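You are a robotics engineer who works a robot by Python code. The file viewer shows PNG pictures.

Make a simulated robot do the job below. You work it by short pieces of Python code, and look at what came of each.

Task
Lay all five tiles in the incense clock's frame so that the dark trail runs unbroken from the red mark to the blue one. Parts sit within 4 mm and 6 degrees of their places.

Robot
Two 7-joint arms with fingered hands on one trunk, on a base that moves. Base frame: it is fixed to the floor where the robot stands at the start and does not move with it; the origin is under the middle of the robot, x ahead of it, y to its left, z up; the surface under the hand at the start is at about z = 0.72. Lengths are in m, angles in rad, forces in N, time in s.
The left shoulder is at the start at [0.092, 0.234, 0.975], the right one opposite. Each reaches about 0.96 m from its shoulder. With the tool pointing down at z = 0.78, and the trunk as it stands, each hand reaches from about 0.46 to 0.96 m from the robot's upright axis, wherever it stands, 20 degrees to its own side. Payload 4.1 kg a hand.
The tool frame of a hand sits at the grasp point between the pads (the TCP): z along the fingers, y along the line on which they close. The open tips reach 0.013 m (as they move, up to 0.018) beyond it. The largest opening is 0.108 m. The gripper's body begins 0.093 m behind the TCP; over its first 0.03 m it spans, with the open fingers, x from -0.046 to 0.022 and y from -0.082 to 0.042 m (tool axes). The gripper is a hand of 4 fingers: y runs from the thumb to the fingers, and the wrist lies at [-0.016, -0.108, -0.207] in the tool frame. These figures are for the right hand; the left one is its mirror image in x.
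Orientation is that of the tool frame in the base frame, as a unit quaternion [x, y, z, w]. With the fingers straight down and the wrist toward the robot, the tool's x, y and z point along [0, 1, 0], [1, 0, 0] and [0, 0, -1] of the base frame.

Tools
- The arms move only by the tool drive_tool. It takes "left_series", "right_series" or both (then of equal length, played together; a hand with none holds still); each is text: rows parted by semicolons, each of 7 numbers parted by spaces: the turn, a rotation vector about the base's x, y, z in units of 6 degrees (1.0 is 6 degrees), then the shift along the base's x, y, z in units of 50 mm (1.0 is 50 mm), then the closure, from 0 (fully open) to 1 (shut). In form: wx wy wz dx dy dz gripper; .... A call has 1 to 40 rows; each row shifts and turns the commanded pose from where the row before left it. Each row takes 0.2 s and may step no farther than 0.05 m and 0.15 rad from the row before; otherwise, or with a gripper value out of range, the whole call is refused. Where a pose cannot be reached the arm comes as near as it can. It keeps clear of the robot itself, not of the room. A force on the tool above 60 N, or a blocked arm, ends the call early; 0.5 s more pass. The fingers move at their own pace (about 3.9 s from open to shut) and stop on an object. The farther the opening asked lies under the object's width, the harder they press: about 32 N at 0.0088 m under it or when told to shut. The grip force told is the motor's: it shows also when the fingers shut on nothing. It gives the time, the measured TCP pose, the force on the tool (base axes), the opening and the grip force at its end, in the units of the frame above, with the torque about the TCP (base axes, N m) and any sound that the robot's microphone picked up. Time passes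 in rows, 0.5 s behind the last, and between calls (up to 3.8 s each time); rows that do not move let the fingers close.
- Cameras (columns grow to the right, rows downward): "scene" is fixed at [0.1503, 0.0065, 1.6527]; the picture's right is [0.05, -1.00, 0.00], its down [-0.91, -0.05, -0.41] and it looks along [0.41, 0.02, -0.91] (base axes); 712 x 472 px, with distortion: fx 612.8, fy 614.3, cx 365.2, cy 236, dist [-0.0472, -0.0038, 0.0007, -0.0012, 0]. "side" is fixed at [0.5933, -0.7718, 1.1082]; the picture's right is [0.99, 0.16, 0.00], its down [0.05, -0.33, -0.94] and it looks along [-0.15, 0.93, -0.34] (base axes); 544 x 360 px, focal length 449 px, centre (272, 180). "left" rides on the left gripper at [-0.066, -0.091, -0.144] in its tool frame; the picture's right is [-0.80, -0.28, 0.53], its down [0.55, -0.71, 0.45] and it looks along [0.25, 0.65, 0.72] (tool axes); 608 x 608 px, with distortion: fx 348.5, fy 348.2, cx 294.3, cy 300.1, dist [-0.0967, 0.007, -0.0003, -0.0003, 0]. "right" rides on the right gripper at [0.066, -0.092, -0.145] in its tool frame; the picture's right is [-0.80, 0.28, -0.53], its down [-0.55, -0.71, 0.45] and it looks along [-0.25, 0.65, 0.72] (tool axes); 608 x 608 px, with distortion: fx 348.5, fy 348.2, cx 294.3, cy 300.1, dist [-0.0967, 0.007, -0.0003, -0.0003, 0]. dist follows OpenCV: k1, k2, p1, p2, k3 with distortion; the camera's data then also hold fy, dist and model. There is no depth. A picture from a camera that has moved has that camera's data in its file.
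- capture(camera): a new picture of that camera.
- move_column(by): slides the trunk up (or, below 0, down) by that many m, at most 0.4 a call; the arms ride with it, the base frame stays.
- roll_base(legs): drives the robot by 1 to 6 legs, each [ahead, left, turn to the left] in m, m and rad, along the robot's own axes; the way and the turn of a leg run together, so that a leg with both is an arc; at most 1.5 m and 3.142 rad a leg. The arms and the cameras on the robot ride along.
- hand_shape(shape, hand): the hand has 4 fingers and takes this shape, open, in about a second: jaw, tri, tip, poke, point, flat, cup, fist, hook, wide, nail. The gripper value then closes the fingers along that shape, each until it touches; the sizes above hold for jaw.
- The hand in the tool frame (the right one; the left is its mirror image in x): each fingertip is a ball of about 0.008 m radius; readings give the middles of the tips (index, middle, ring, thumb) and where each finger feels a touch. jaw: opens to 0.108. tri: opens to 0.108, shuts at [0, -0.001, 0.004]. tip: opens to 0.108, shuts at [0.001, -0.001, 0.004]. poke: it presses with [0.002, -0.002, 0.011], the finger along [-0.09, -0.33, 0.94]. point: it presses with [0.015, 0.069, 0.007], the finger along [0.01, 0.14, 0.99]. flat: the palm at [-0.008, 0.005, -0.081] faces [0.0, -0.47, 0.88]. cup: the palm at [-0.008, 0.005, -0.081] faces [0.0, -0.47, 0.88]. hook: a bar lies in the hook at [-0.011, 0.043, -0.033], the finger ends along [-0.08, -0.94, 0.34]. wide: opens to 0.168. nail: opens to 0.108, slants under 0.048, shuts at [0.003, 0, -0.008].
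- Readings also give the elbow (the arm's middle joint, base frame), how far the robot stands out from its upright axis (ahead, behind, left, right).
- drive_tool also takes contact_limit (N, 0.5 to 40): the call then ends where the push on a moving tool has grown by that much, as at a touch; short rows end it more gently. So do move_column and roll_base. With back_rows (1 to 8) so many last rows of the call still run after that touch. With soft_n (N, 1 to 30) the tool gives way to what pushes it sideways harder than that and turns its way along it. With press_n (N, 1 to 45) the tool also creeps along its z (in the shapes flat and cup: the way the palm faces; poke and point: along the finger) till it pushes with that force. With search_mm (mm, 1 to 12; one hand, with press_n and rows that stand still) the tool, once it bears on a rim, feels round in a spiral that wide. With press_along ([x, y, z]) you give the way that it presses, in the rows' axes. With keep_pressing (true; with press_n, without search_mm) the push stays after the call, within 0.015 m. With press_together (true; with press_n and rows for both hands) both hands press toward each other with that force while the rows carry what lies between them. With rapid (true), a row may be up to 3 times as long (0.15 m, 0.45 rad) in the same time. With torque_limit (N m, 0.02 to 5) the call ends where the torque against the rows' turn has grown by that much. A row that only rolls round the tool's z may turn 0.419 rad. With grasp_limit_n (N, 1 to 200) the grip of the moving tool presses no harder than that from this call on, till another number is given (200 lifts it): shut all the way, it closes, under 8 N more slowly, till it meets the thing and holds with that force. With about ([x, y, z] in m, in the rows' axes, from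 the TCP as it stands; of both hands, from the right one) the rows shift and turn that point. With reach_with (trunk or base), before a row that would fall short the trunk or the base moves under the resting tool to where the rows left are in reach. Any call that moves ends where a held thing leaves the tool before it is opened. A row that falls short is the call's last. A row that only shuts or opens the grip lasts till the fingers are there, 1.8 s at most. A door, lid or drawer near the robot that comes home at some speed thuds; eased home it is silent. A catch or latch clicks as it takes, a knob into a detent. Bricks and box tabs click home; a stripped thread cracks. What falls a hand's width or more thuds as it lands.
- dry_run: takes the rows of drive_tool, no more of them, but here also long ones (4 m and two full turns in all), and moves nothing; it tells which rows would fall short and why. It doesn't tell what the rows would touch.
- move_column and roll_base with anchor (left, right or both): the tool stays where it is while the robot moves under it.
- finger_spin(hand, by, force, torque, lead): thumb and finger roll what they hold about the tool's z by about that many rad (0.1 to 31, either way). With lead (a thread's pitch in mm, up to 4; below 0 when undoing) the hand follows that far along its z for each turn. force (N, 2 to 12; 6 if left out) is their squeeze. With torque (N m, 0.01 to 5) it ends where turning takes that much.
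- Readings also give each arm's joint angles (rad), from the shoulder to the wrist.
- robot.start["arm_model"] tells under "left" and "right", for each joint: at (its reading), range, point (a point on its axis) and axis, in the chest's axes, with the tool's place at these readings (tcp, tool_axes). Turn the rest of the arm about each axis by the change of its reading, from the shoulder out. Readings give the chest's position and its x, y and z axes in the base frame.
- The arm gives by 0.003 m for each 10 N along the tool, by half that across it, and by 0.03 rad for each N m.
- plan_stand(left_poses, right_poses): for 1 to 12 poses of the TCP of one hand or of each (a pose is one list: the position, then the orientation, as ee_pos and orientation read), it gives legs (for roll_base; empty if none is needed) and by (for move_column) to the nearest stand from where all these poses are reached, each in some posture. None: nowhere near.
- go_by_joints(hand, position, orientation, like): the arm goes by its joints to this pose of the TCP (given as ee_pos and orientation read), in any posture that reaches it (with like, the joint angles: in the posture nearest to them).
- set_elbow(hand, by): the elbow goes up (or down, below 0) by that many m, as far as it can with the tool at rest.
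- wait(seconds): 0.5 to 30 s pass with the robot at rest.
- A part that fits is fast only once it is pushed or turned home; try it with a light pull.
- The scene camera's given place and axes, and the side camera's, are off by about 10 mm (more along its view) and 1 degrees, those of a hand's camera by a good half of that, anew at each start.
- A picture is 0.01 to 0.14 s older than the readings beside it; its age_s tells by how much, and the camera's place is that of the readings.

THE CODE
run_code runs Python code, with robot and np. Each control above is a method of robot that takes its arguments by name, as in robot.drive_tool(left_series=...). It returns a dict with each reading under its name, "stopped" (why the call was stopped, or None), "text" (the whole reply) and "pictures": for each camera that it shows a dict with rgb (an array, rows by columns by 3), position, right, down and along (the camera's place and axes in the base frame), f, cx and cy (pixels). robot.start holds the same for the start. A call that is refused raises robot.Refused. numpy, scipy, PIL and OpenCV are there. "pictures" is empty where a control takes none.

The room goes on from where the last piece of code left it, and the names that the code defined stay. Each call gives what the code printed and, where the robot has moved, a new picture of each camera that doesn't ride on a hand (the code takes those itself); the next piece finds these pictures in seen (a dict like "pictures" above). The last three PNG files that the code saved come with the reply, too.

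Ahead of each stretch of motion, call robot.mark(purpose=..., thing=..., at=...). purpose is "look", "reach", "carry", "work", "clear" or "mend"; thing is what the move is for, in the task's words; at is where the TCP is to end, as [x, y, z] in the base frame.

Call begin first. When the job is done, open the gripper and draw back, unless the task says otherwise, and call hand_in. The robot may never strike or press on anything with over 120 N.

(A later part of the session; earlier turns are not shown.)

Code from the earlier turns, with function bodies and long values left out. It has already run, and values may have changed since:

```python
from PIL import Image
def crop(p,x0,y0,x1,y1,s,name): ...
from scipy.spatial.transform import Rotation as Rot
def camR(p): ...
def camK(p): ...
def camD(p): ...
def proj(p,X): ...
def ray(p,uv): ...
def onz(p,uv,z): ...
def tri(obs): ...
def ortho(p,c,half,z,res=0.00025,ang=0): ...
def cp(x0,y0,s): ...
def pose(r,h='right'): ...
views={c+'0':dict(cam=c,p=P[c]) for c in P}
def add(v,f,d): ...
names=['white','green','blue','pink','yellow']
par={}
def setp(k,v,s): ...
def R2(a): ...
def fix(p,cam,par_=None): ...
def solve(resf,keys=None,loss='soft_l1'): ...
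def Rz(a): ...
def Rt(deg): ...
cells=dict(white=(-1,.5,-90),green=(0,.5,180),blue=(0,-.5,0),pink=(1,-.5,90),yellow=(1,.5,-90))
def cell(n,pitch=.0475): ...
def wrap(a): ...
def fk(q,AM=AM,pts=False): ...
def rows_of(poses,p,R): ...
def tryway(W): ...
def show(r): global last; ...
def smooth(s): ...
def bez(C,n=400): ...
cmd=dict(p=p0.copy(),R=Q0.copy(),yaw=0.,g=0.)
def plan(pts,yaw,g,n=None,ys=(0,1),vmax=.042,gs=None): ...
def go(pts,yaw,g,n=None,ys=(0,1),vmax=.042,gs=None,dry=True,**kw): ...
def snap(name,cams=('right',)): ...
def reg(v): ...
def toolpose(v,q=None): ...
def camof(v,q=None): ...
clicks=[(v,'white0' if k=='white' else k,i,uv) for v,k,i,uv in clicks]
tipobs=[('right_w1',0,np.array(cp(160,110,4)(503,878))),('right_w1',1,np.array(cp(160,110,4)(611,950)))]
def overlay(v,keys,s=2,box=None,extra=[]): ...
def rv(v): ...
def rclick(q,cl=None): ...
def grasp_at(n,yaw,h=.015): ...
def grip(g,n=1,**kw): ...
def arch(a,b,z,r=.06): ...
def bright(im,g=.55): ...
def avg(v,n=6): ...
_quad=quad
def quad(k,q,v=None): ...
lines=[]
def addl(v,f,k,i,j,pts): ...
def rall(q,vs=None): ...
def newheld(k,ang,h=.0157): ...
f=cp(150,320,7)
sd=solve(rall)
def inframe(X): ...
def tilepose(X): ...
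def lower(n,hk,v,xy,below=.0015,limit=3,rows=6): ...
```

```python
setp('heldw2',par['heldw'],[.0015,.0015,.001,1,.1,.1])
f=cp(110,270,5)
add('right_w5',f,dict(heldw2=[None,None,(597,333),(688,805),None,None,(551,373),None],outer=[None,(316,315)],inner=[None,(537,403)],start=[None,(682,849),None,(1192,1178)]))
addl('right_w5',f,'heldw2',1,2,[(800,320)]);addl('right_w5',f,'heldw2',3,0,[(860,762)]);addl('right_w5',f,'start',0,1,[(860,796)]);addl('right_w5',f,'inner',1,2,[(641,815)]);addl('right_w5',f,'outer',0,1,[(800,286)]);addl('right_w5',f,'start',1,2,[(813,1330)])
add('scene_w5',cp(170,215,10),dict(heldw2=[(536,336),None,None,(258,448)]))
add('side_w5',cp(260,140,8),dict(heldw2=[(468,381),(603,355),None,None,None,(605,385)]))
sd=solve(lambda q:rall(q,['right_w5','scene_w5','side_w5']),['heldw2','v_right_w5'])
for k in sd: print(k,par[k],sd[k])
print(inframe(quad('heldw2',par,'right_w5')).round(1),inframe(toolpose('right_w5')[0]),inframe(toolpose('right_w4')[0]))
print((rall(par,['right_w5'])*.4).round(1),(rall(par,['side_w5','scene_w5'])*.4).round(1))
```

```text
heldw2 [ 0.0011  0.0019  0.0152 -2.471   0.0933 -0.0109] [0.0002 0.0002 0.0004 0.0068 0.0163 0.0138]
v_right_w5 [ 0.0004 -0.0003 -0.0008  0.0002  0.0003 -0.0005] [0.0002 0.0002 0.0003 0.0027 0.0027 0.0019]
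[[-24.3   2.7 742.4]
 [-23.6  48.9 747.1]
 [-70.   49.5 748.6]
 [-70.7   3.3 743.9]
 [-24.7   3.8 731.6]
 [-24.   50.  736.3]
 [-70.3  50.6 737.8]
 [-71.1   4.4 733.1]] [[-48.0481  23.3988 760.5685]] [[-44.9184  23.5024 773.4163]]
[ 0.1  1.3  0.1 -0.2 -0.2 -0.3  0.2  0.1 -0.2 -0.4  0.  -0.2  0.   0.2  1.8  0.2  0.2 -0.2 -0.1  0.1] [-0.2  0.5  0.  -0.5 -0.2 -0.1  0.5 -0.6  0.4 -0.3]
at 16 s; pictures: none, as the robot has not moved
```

```python
def lower(n,hk,v,xy,below=.0015,limit=3,rows=6,level=1.,hold=0,purpose='carry',ztop=None):
    f=par['frame'];c,Q=tilepose(quad(hk,par,v));t,R=toolpose(v)
    c=c-Q[:,2]*.005
    ct=np.r_[f[:2]+R2(f[2])@np.array(xy)/1000,(ztop or par['zf'][0]+par['dzs'][0]-below)-.005];Qt=Rz(f[2]+np.radians(cells[n][2]))
    w=Rot.from_matrix(Qt@Q.T).as_rotvec()*[level,level,1];D=Rot.from_rotvec(w).as_matrix();dp=ct+D@(t-c)-t
    print('shift',dp*1000,'turn',np.degrees(w))
    L=[]
    for k in range(1,rows+1):
        a=smooth(min(1,k/2));u=max(0,k-hold)/(rows-hold)
        L.append((cmd['p']+np.r_[dp[:2]*a,dp[2]*(.5*u+.5*smooth(u))+(.001 if k<=hold else 0)],Rot.from_rotvec(w*a).as_matrix()@cmd['R'],1))
    s=rows_of(L,cmd['p'],cmd['R']);t=robot.dry_run(right_series=s)['text']
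    if not t.startswith('every row'): raise RuntimeError(t)
    robot.mark(purpose=purpose,thing=n+' tile',at=L[-1][0].tolist())
    r=robot.drive_tool(right_series=s,contact_limit=limit)
    cmd.update(p=L[-1][0],R=L[-1][1],yaw=cmd['yaw']+np.degrees(w[2]));print('aim',cmd['p']);show(r)
    if r['stopped']: cmd['p'][2]=pose(r)[0][2]
    return r
r=lower('white','heldw2','right_w5',(-47.3,23.8),level=.8,hold=2,rows=5,purpose='mend')
snap('w6',('right','side','scene'));reg('right_w6')
crop(bright(overlay('right_w6',['start','inner','outer','heldw2'],5,(110,270,390,540))),0,0,1400,1350,1,'a.png')
Image.fromarray(bright(overlay('side_w6',['start','outer'],8,(260,140,390,230)))).save('b.png')
crop(bright(views['scene_w6']['p']['rgb']),170,215,270,310,10,'c.png')
```

```text
shift [-1.2593 -0.1508 -5.1335] turn [-3.497   3.3798  0.807 ]
aim [0.5438 0.2766 0.7564]
t 18.1 stopped stopped in row 4 (right hand): the force on the tool changed by as much as was asked; the commanded pose now lies on the row's line, as far along as the tool got pos [0.544  0.2766 0.7614] rot [-4.46 -0.15 -9.99] F [0.5, 0.1, -1.0] T [-0.03, 0.0, 0.02] gap 0.0024 grip 8.3
  tips [[0.0094, 0.0075, 0.0046], [-0.0103, 0.0074, 0.0045], [-0.0273, -0.0039, -0.0717], [0.0009, -0.0098, 0.003]] q [1.827, -0.094, -1.309, 1.023, -2.065, 1.644, -1.534] chest [0.0046, 0.0021, 0.9561] base [-0.0019, 0.0017, -0.002]
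   right_touch [[0.0055, 0.0051, 0.0045], [-0.0044, 0.0057, 0.0047], None, [0.001, -0.0036, 0.0026]]
   right joints allow a turn about the tool's z of [0.0, -1.222]
   stopped in row 4 (right hand) the force on the tool changed by as much as was asked; the commanded pose now lies on the row's line, as far along as the tool got
right_w6 tcp read [0.544  0.2766 0.7614] by camera [0.545  0.2747 0.7625]
at 18 s; pictures: scene, side, a.png, b.png, c.png
```

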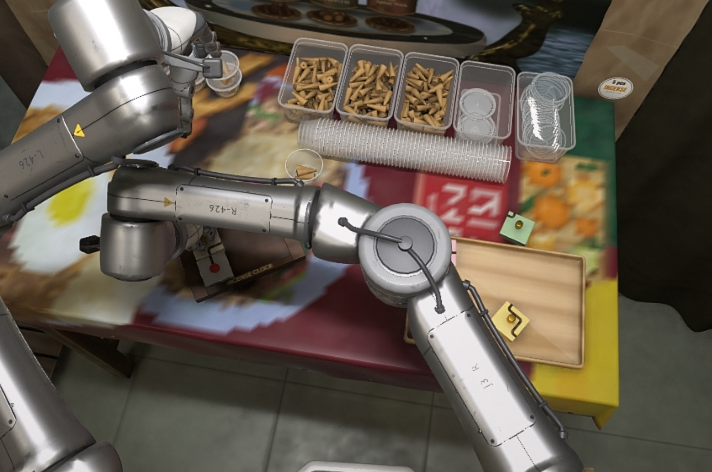

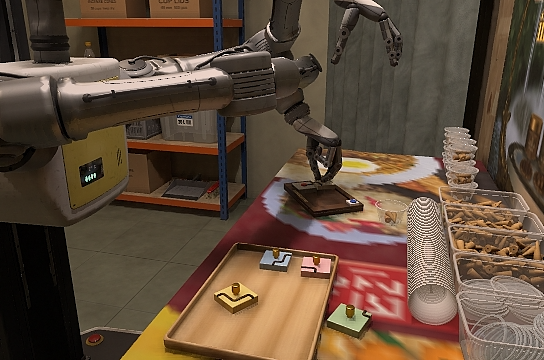

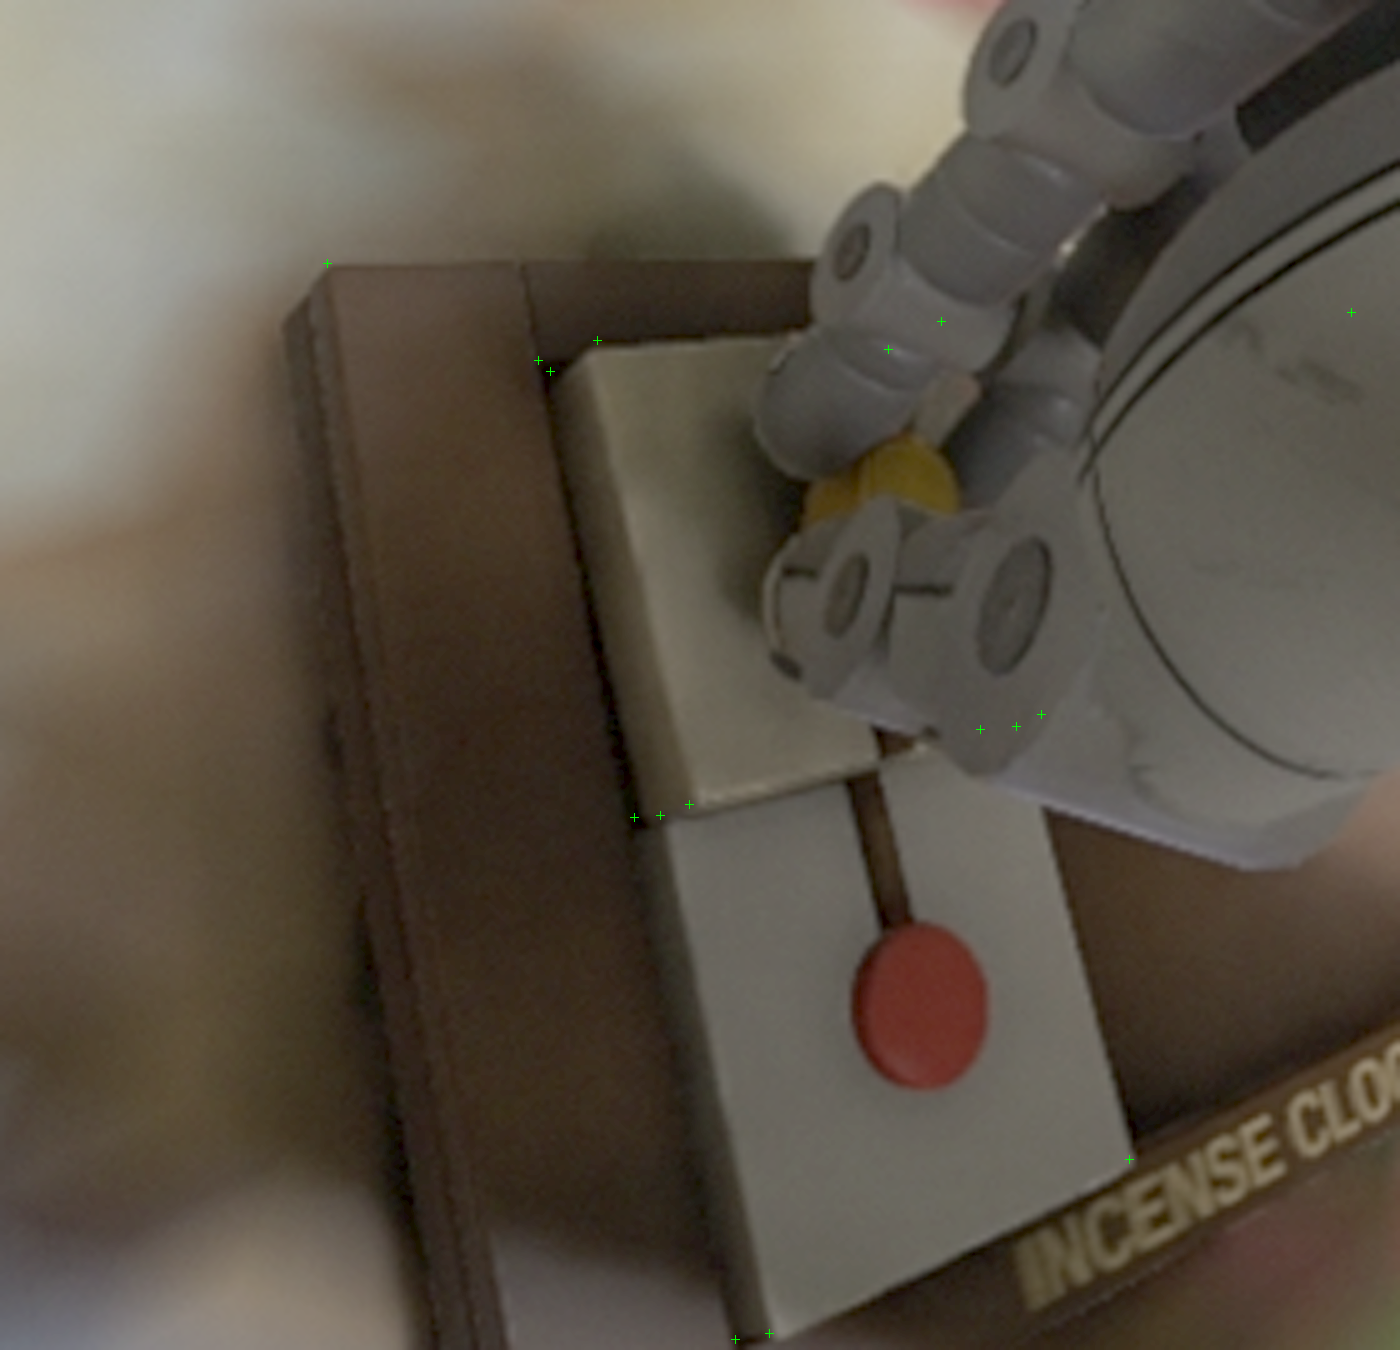

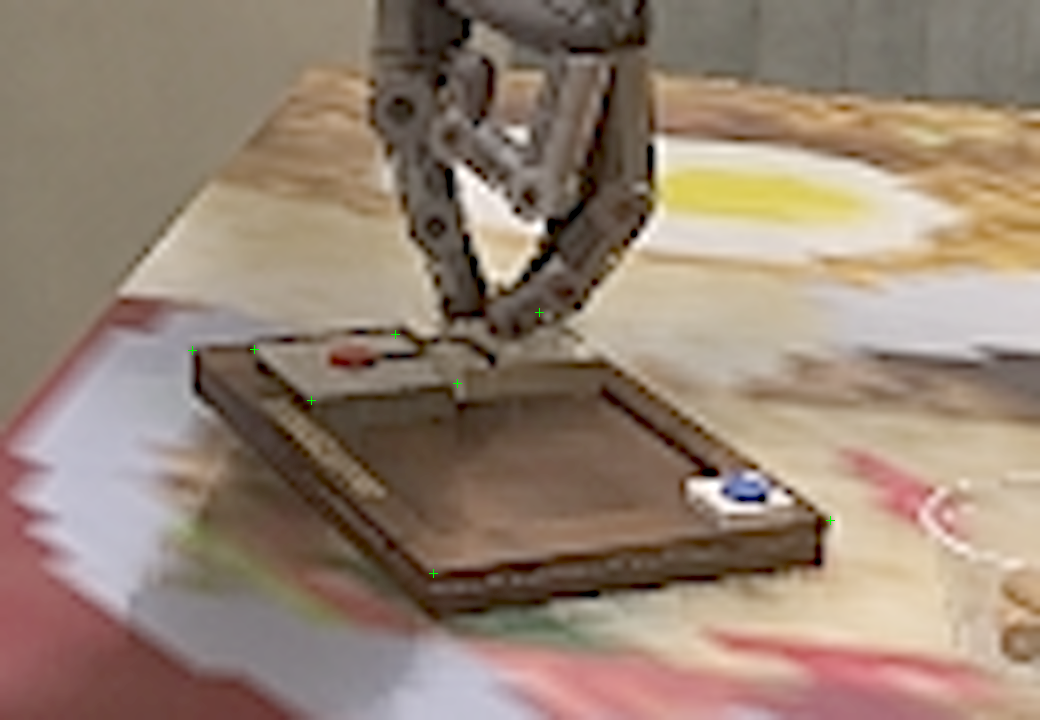

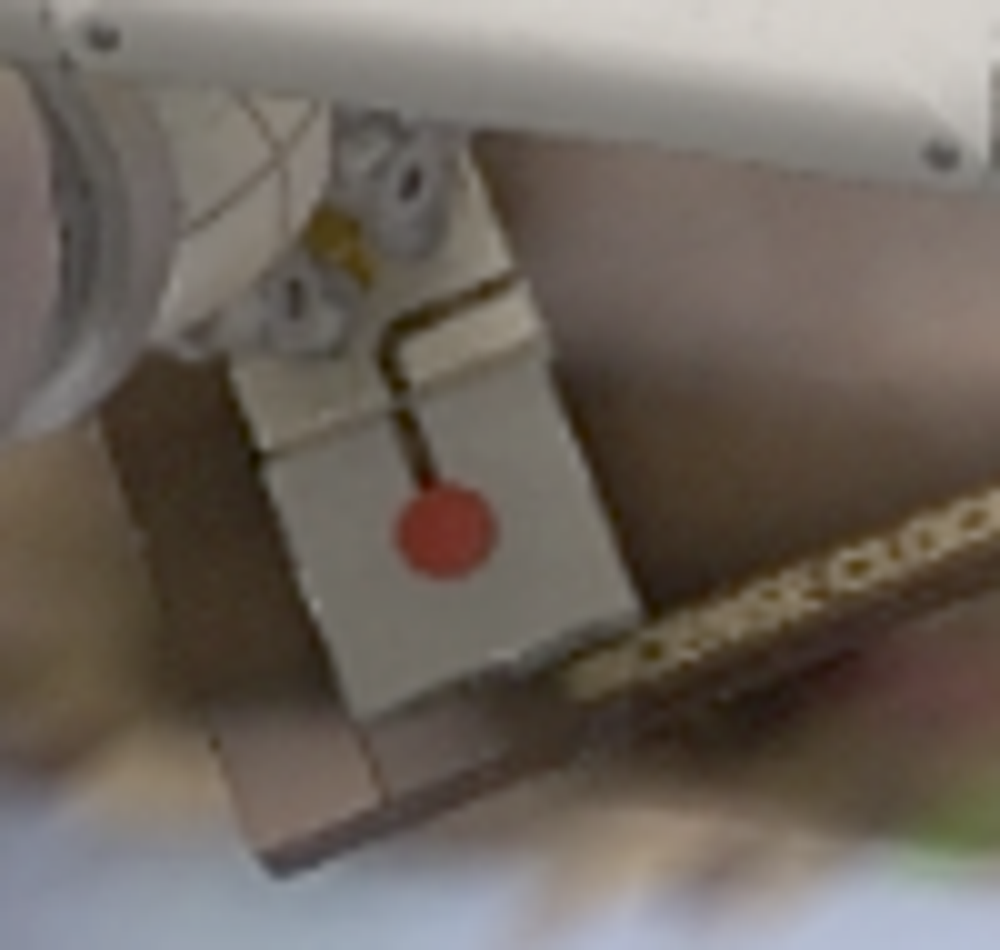

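```python
setp('heldw3',par['heldw'],[.0015,.0015,.001,1,.1,.1])
f=cp(110,270,5)
add('right_w6',f,dict(heldw3=[None,None,(589,350),(697,808),None,None,None,(641,822)],outer=[None,(327,267)],inner=[None,(540,364),(738,1345)],start=[None,(664,823),(772,1343),(1136,1164)]))
addl('right_w6',f,'heldw3',1,2,[(790,334)]);addl('right_w6',f,'heldw3',3,0,[(865,769)]);addl('right_w6',f,'inner',1,2,[(627,815)]);addl('right_w6',f,'outer',0,1,[(800,258)])
add('scene_w6',cp(170,215,10),dict(heldw3=[(545,330),None,None,(264,449)]))
add('side_w6',cp(260,140,8),dict(heldw3=[(461,373),(601,361),None,None,(461,404),None]))
sd=solve(rall)
for k in ['heldw','heldw2','heldw3','ts','th','inner','start','dzs','zf','frame','cam_right']: print(k,par[k],sd[k])
for k,v in(('heldw','right_w4'),('heldw2','right_w5'),('heldw3','right_w6')):
    print(inframe(quad(k,par,v)).round(1),inframe(toolpose(v)[0]))
print((rall(par,['right_w6'])*.4).round(1),(rall(par,['side_w6','scene_w6'])*.4).round(1))
avg('right_w6')
crop(bright(views['right_w6']['p']['rgb'],.45),200,315,300,445,10,'a.png')
```

```text
heldw [ 0.0008  0.001   0.0143 -2.4625  0.0039  0.0465] [0.0004 0.0004 0.0005 0.0058 0.0117 0.0102]
heldw2 [ 0.0011  0.0018  0.0148 -2.4715  0.0888 -0.0128] [0.0004 0.0004 0.0006 0.0072 0.0171 0.015 ]
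heldw3 [ 0.0009  0.0018  0.0155 -2.454   0.0626  0.0236] [0.0004 0.0004 0.0006 0.0076 0.0181 0.0147]
ts [0.0465] [0.0001]
th [0.0109] [0.0003]
inner [0.1429 0.0962] [0.0004 0.0003]
start [-0.0479 -0.0238  0.0469] [0.0002 0.0001 0.0002]
dzs [0.0064] [0.0003]
zf [0.7361] [0.0007]
frame [ 0.5477  0.2228 -1.0776] [0.0007 0.0006 0.0022]
cam_right [ 0.0033  0.0007  0.0071  0.0028 -0.0023 -0.0004] [0.0005 0.0005 0.0007 0.0021 0.0021 0.0019]
[[-20.9   2.2 759.3]
 [-22.   48.6 757.7]
 [-68.4  47.6 759.3]
 [-67.4   1.2 760.9]
 [-21.3   1.8 748.4]
 [-22.4  48.2 746.8]
 [-68.8  47.2 748.4]
 [-67.7   0.8 750. ]] [[-44.6871  23.6305 773.6677]]
[[-24.2   2.6 743.3]
 [-23.4  48.9 747.9]
 [-69.9  49.5 749.2]
 [-70.7   3.3 744.6]
 [-24.5   3.7 732.4]
 [-23.7  50.  737. ]
 [-70.2  50.6 738.3]
 [-71.    4.4 733.7]] [[-47.8267  23.5145 760.8914]]
[[-23.4   1.  746.5]
 [-24.2  47.4 745.2]
 [-70.6  46.6 745.3]
 [-69.8   0.2 746.6]
 [-23.4   0.7 735.6]
 [-24.2  47.1 734.3]
 [-70.6  46.3 734.4]
 [-69.9  -0.1 735.7]] [[-48.3261  22.5786 761.3896]]
[ 0.1 -0.2 -0.1 -0.1  0.2  0.6 -0.  -0.   0.1  0.1  0.1  0.3 -0.3 -0.2  0.3 -0.2 -0.3  0.3  0.1  1.3  0.1  0. ] [-0.5  0.8  0.3  0.3  0.2 -0.2  0.  -0.3 -0.1  0.2]
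at 18 s; pictures: a.png
```

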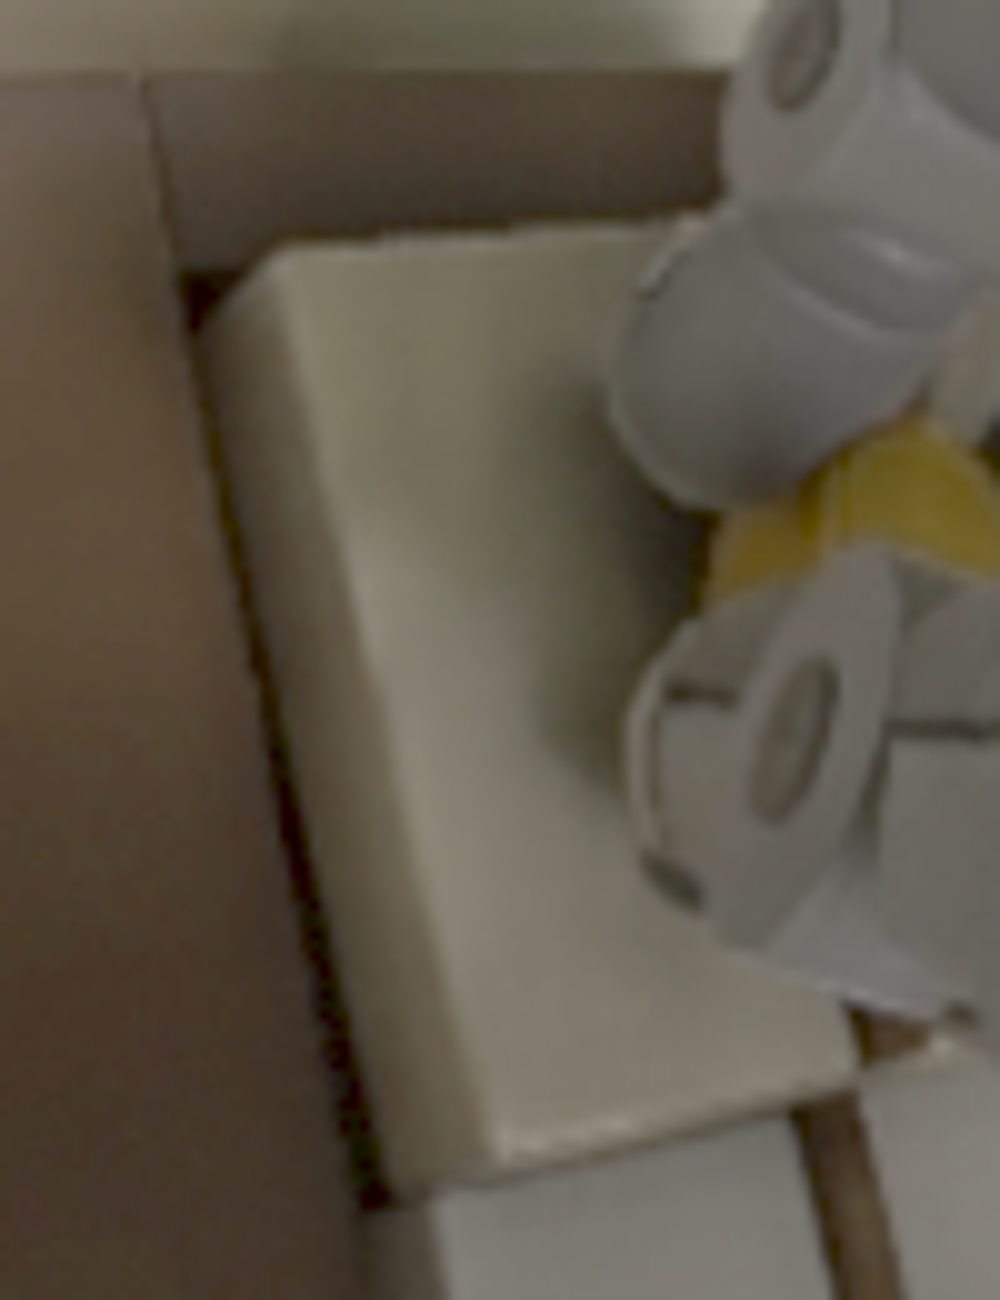

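```python
r=lower('white','heldw3','right_w6',(-47.2,24.0),level=.6,rows=4,limit=4)
snap('w7',('right','side','scene'));reg('right_w7')
crop(bright(overlay('right_w7',['start','inner','outer','heldw3'],5,(110,270,390,540))),0,0,1400,1350,1,'a.png')
Image.fromarray(bright(overlay('side_w7',['start','outer'],8,(260,140,390,230)))).save('b.png')
```

```text
shift [-0.0819  0.2204 -4.9911] turn [ 0.3836 -0.8418 -0.9801]
aim [0.5437 0.2768 0.7564]
t 19.1 stopped None pos [0.5432 0.277  0.7587] rot [ -4.16  -0.73 -11.18] F [-0.7, -1.6, 1.7] T [0.01, -0.01, -0.01] gap 0.0014 grip 7.9
  tips [[0.0094, 0.0075, 0.0046], [-0.0103, 0.0074, 0.0045], [-0.0273, -0.0039, -0.0717], [0.0009, -0.0098, 0.003]] q [1.84, -0.101, -1.337, 1.019, -2.046, 1.634, -1.499] chest [0.0043, 0.0019, 0.9556] base [-0.0019, 0.0017, -0.002]
   right_touch [[0.006, 0.0045, 0.0053], [-0.0049, 0.0054, 0.0039], None, [-0.0001, -0.0039, 0.0029]]
   right joints allow a turn about the tool's z of [0.0, -1.396]
right_w7 tcp read [0.5432 0.277  0.7587] by camera [0.5431 0.276  0.7587]
at 19 s; pictures: scene, side, a.png, b.png
```

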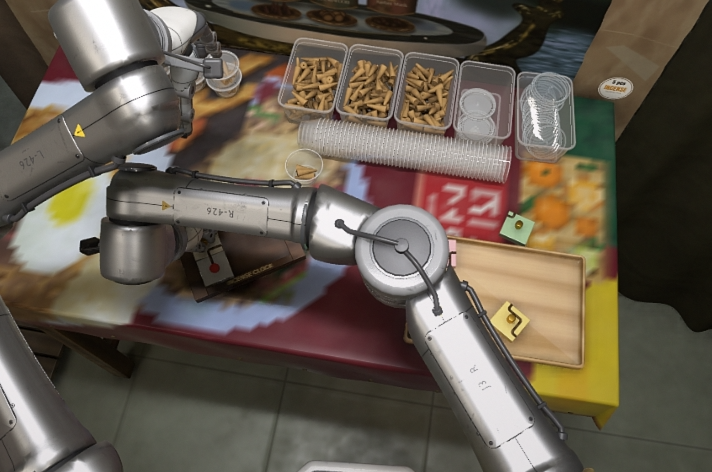

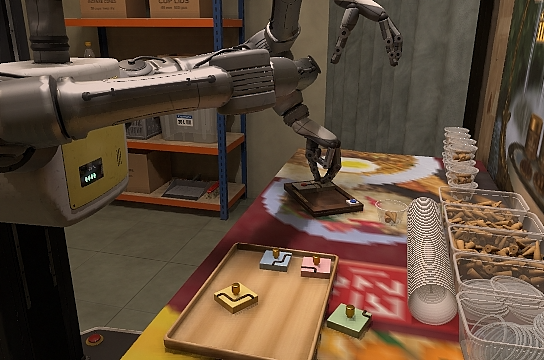

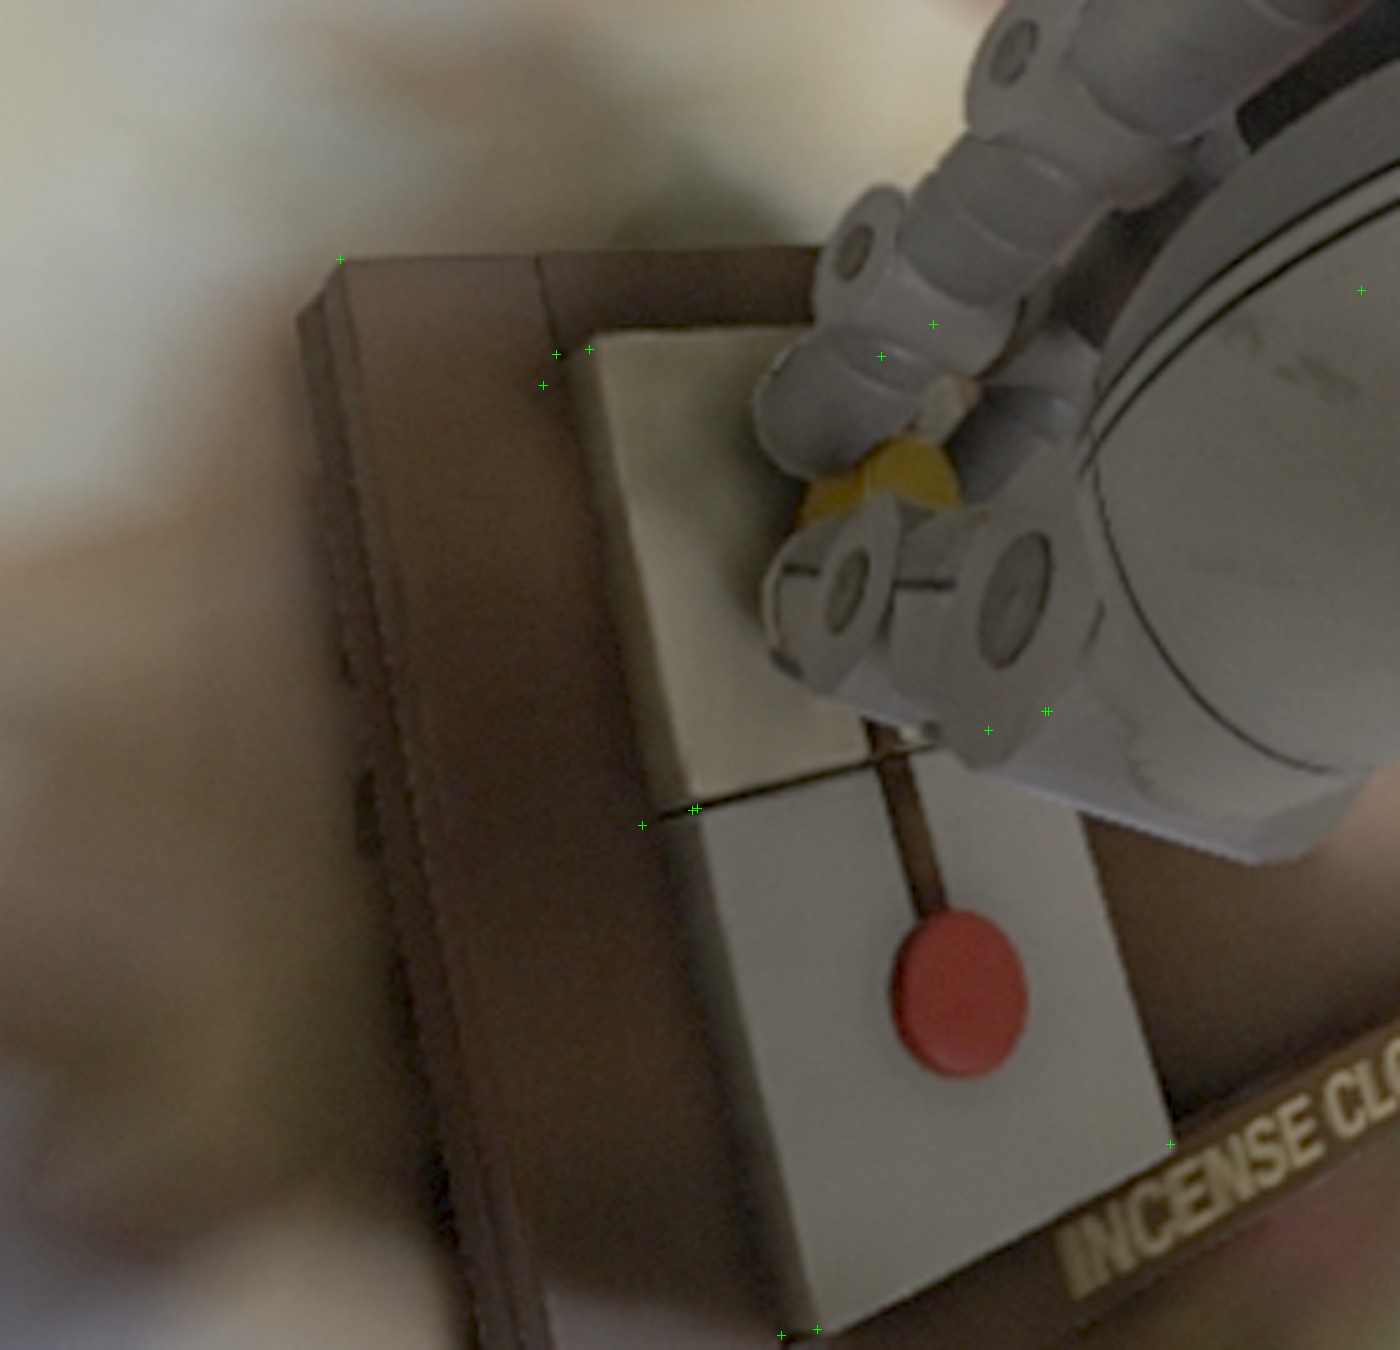

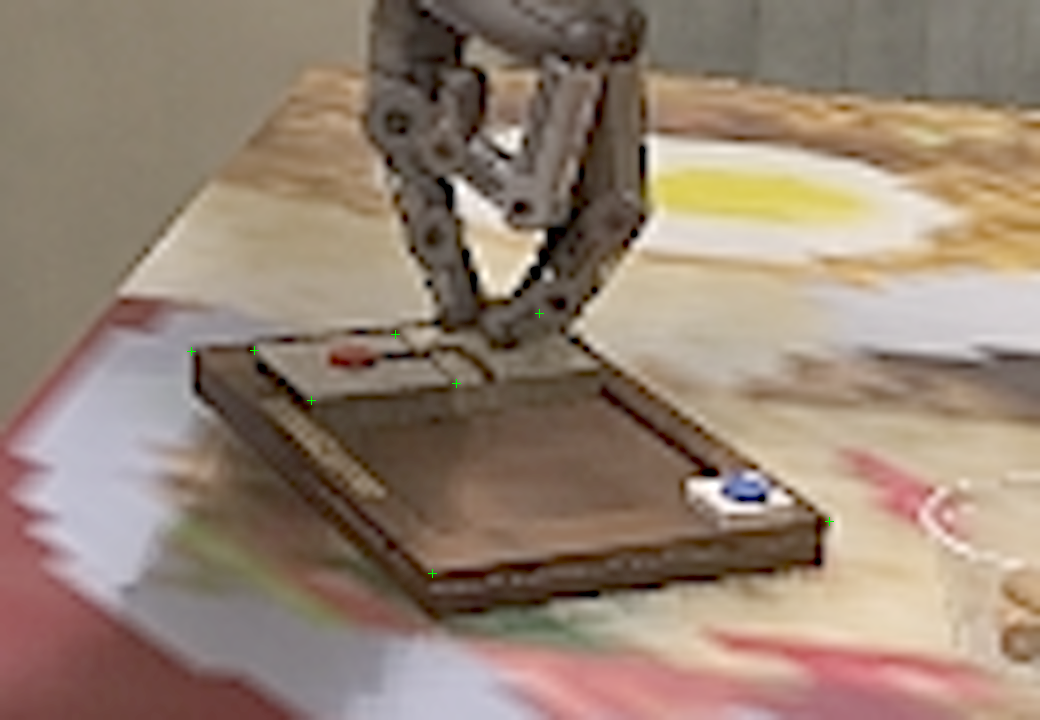

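```python
_plan=plan
def plan(pts,yaw,g,n=None,ys=(0,1),vmax=.042,gs=None):
    Rc=cmd['R'];w=Rot.from_matrix(Rc@Rt(cmd['yaw']).T).as_rotvec();cmd['R']=Rt(cmd['yaw'])
    L=_plan(pts,yaw,g,n,ys,vmax,gs);cmd['R']=Rc
    return [(p,Rot.from_rotvec(w*(1-smooth((k+1)/len(L)))).as_matrix()@R,g) for k,(p,R,g) in enumerate(L)]
def release(n,up=.03,g=.76):
    p=cmd['p'];L=[(p,cmd['R'],g)]+[(p+[0,0,up*smooth(k/4)],cmd['R'],g) for k in range(1,5)]
    robot.mark(purpose='clear',thing=n+' tile',at=L[-1][0].tolist())
    r=robot.drive_tool(right_series=rows_of(L,p,cmd['R']));cmd.update(p=L[-1][0],g=g);print('aim',cmd['p']);show(r);return r
release('white')
snap('w8',('right','side'));reg('right_w8')
g=grasp_at('green',-105,.0155)
robot.mark(purpose='reach',thing='green tile',at=g.tolist())
h=g+[0,0,.035]
r=go(bez([cmd['p'],cmd['p']+[0,-.03,.03],h+[0,.03,.04],h]),-105,.72,n=18,ys=(.1,1),vmax=.046)
snap('g1',('right','side','scene','left'));reg('right_g1')
Image.fromarray(overlay('right_g1',names[1:]+['tips'],2)).save('a.png')
Image.fromarray(overlay('left_g1',['start','outer'],4,(330,380,600,608))).save('b.png')
Image.fromarray(bright(overlay('right_w8',['start','inner','outer'],4,(110,270,460,580)))).save('c.png')
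```

```text
aim [0.5437 0.2768 0.7864]
t 21.5 stopped None pos [0.5435 0.2767 0.7871] rot [ -4.16  -0.73 -11.18] F [-0.1, -0.2, 0.4] T [0.02, -0.02, -0.04] gap 0.025 grip 0.1
  tips [[0.0088, 0.0206, 0.0044], [-0.0101, 0.0213, 0.0045], [-0.0278, -0.0084, -0.0603], [-0.0007, -0.0202, 0.0033]] q [1.901, -0.079, -1.34, 1.014, -1.981, 1.635, -1.517] chest [0.0044, 0.002, 0.9561] base [-0.0019, 0.0017, -0.002]
   right joints allow a turn about the tool's z of [0.0, -1.396]
right_w8 tcp read [0.5435 0.2767 0.7871] by camera [0.5436 0.2765 0.7876]
18 rows; aim [ 0.6169 -0.2363  0.7816] -105
t 26.3 stopped None pos [ 0.6179 -0.2365  0.7833] rot [   0.24   -0.08 -105.06] F [0.2, 0.0, 1.0] T [-0.01, 0.01, 0.0] gap 0.0279 grip 0.1
  tips [[0.0088, 0.0215, 0.0045], [-0.0108, 0.0223, 0.0041], [-0.0278, -0.0084, -0.0603], [-0.0013, -0.0236, 0.0027]] q [1.859, 0.824, -1.922, 1.405, -1.401, 1.763, -0.515] chest [0.0047, 0.0009, 0.9571] base [-0.0019, 0.0017, -0.002]
   right joints allow a turn about the tool's z of [3.84, -2.269]
right_g1 tcp read [ 0.6179 -0.2365  0.7833] by camera [ 0.6171 -0.2384  0.7828]
at 26 s; pictures: scene, side, a.png, b.png, c.png
```

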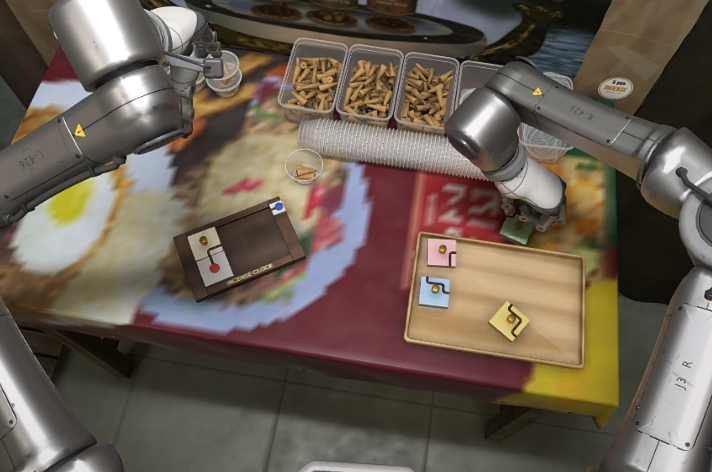

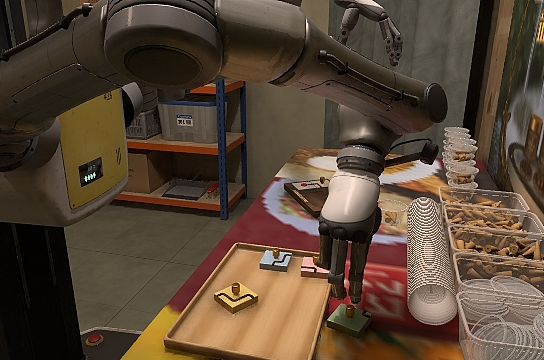

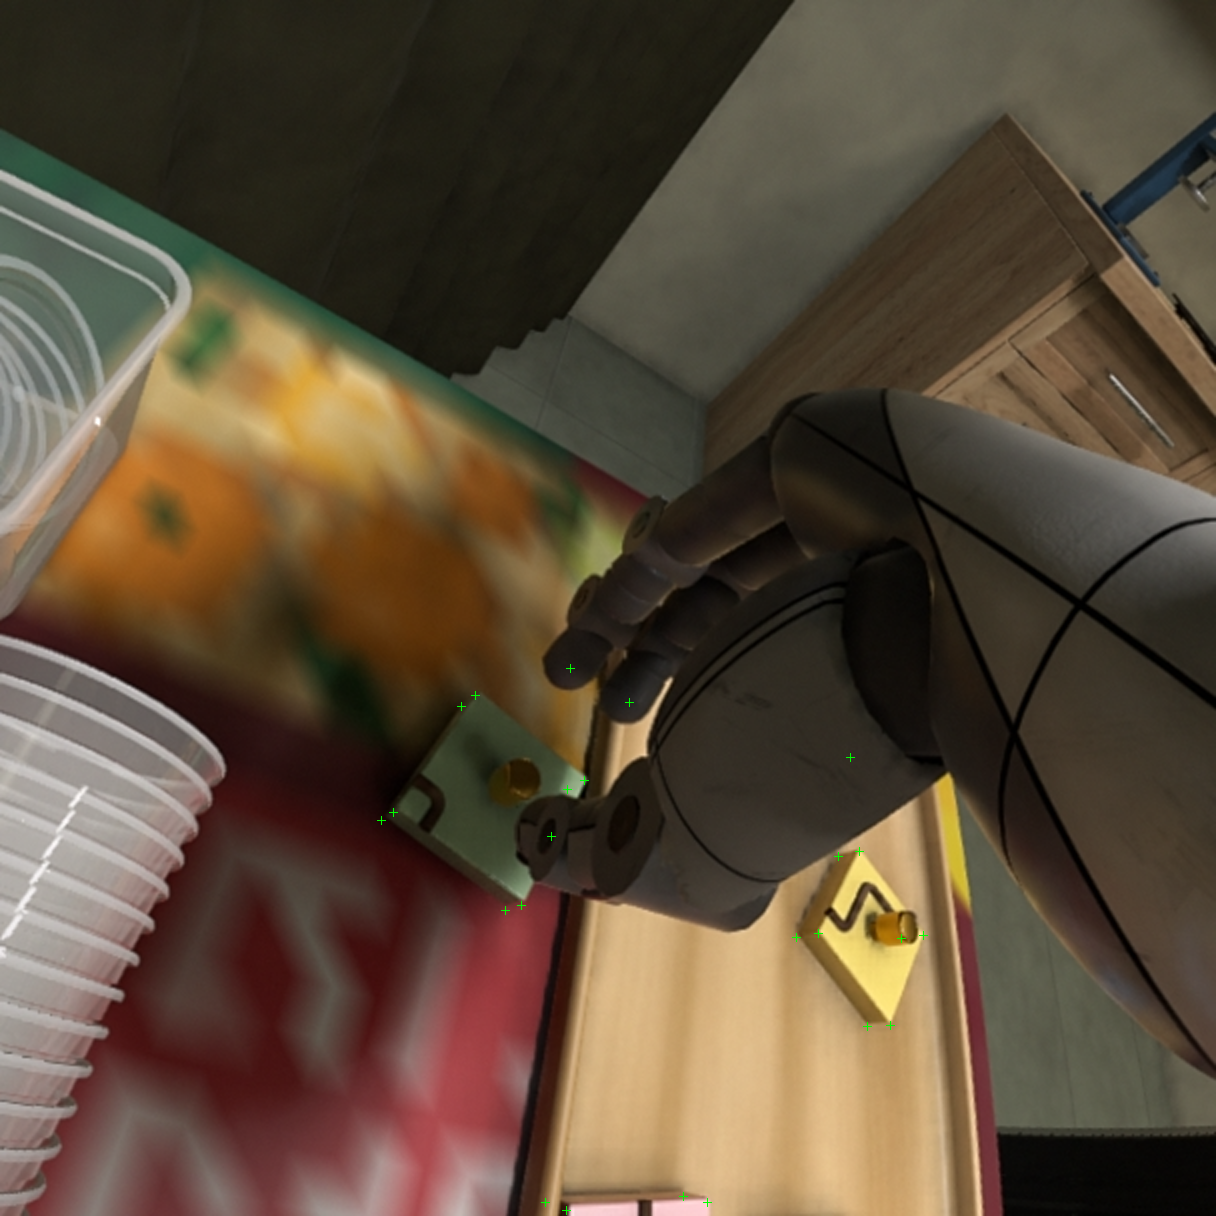

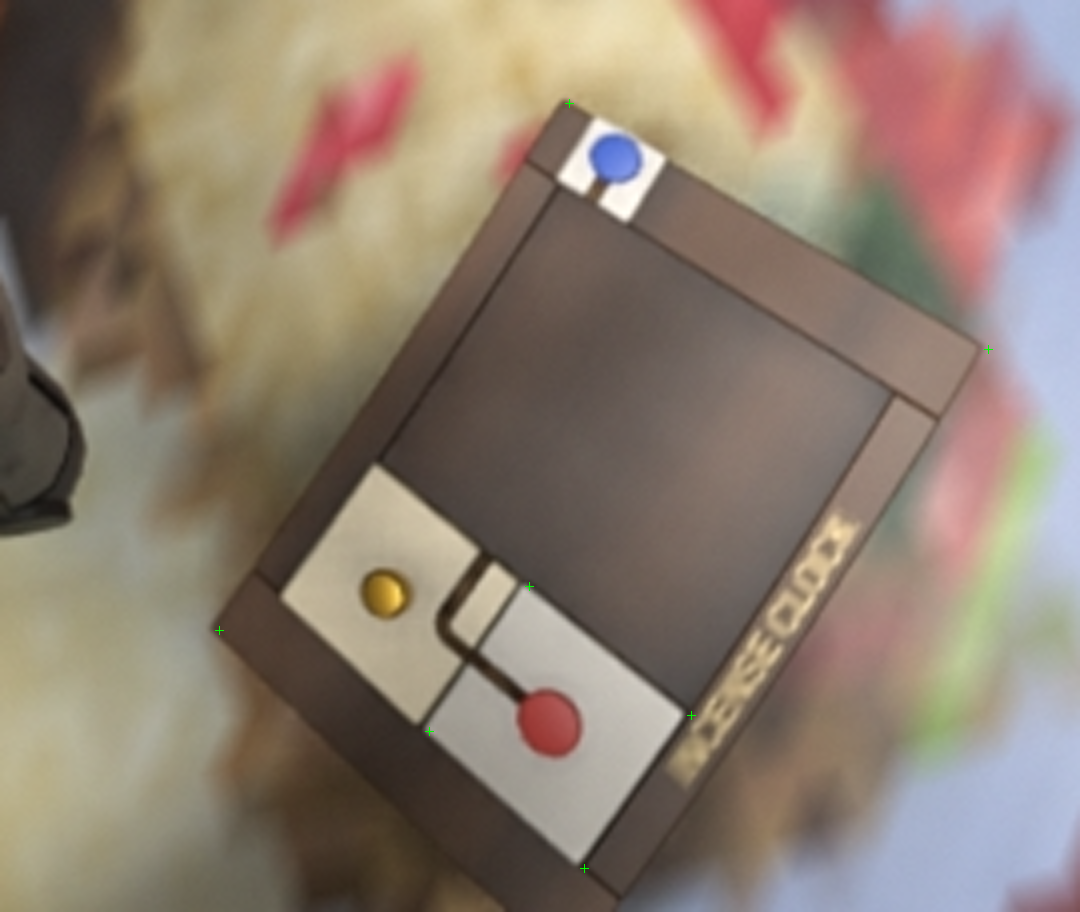

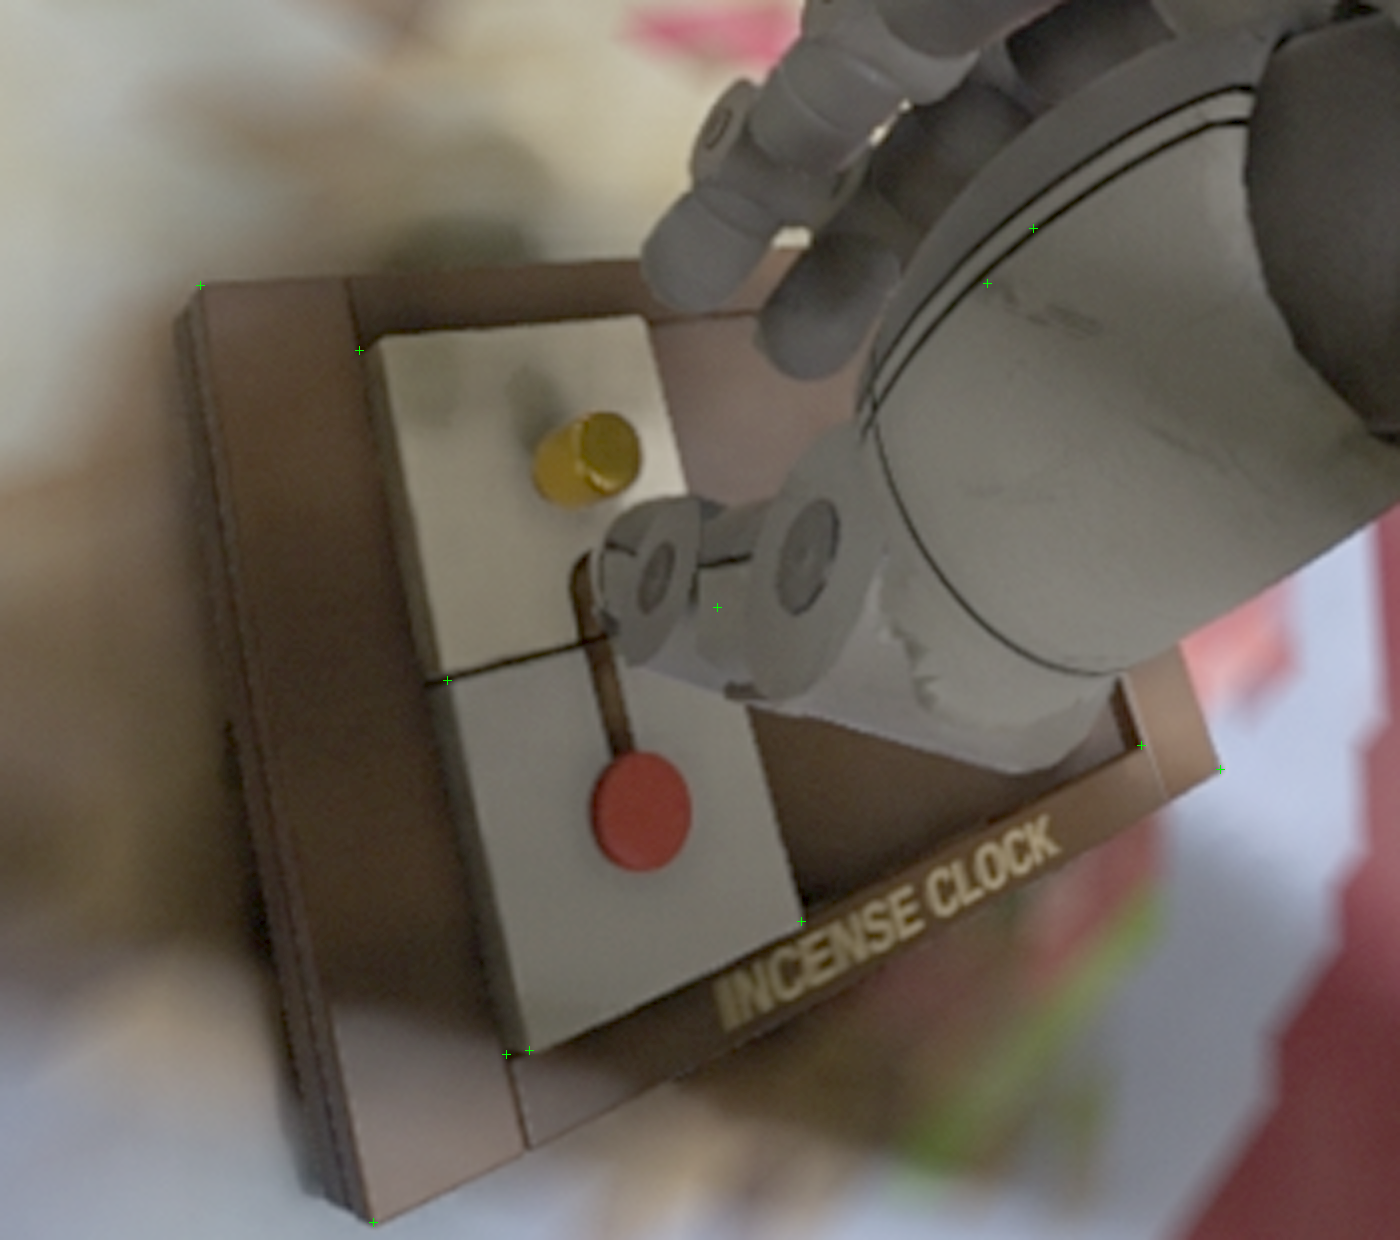

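```python
def pick(n,yaw,h=.0150,off=(0,0,0)):
    g=np.r_[par[n][:2],quad(n,par)[0,2]+h]-Rt(yaw)@[.0008,.0012,0]+off;p=cmd['p'];L=[]
    for k in range(1,6):
        a=smooth(min(1,k/3));L.append((np.r_[p[:2]+(g-p)[:2]*a,p[2]+(g-p)[2]*smooth(k/5)],Rt(cmd['yaw']+(yaw-cmd['yaw'])*a),.74))
    L.append((g,Rt(yaw),.78));L.append((g,Rt(yaw),1))
    robot.mark(purpose='reach',thing=n+' tile',at=g.tolist())
    r=robot.drive_tool(right_series=rows_of(L,p,cmd['R']),grasp_limit_n=8);cmd.update(p=g,R=Rt(yaw),yaw=yaw,g=1);print('aim',g);show(r);return r
r=pick('green',-105,.0145)
snap('g2',('right','side'));reg('right_g2')
Image.fromarray(bright(overlay('right_g2',['green','tips'],5,(170,270,390,490)))).save('a.png')
```

```text
aim [ 0.6161 -0.2364  0.7456]
t 29.7 stopped None pos [ 0.6174 -0.2374  0.7482] rot [   0.24   -0.08 -105.06] F [-0.4, -1.0, -0.1] T [0.01, 0.02, -0.01] gap 0.0037 grip 6.9
  tips [[0.01, 0.0073, 0.0051], [-0.0096, 0.0098, 0.004], [-0.0278, -0.0085, -0.0644], [0.0008, -0.0103, 0.0025]] q [1.806, 0.801, -1.929, 1.407, -1.426, 1.717, -0.483] chest [0.0047, 0.0009, 0.957] base [-0.0019, 0.0017, -0.002]
   left_mean force [0.02, 0.11, 0.09]
   right_mean force [0.21, -0.01, 0.27]
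   right_touch [[0.0055, 0.0034, 0.0048], [-0.0047, 0.0057, 0.0039], None, [0.0004, -0.0036, 0.0032]]
   right joints allow a turn about the tool's z of [3.84, -2.269]
right_g2 tcp read [ 0.6174 -0.2374  0.7482] by camera [ 0.6163 -0.238   0.7465]
at 30 s; pictures: scene, side, a.png
```

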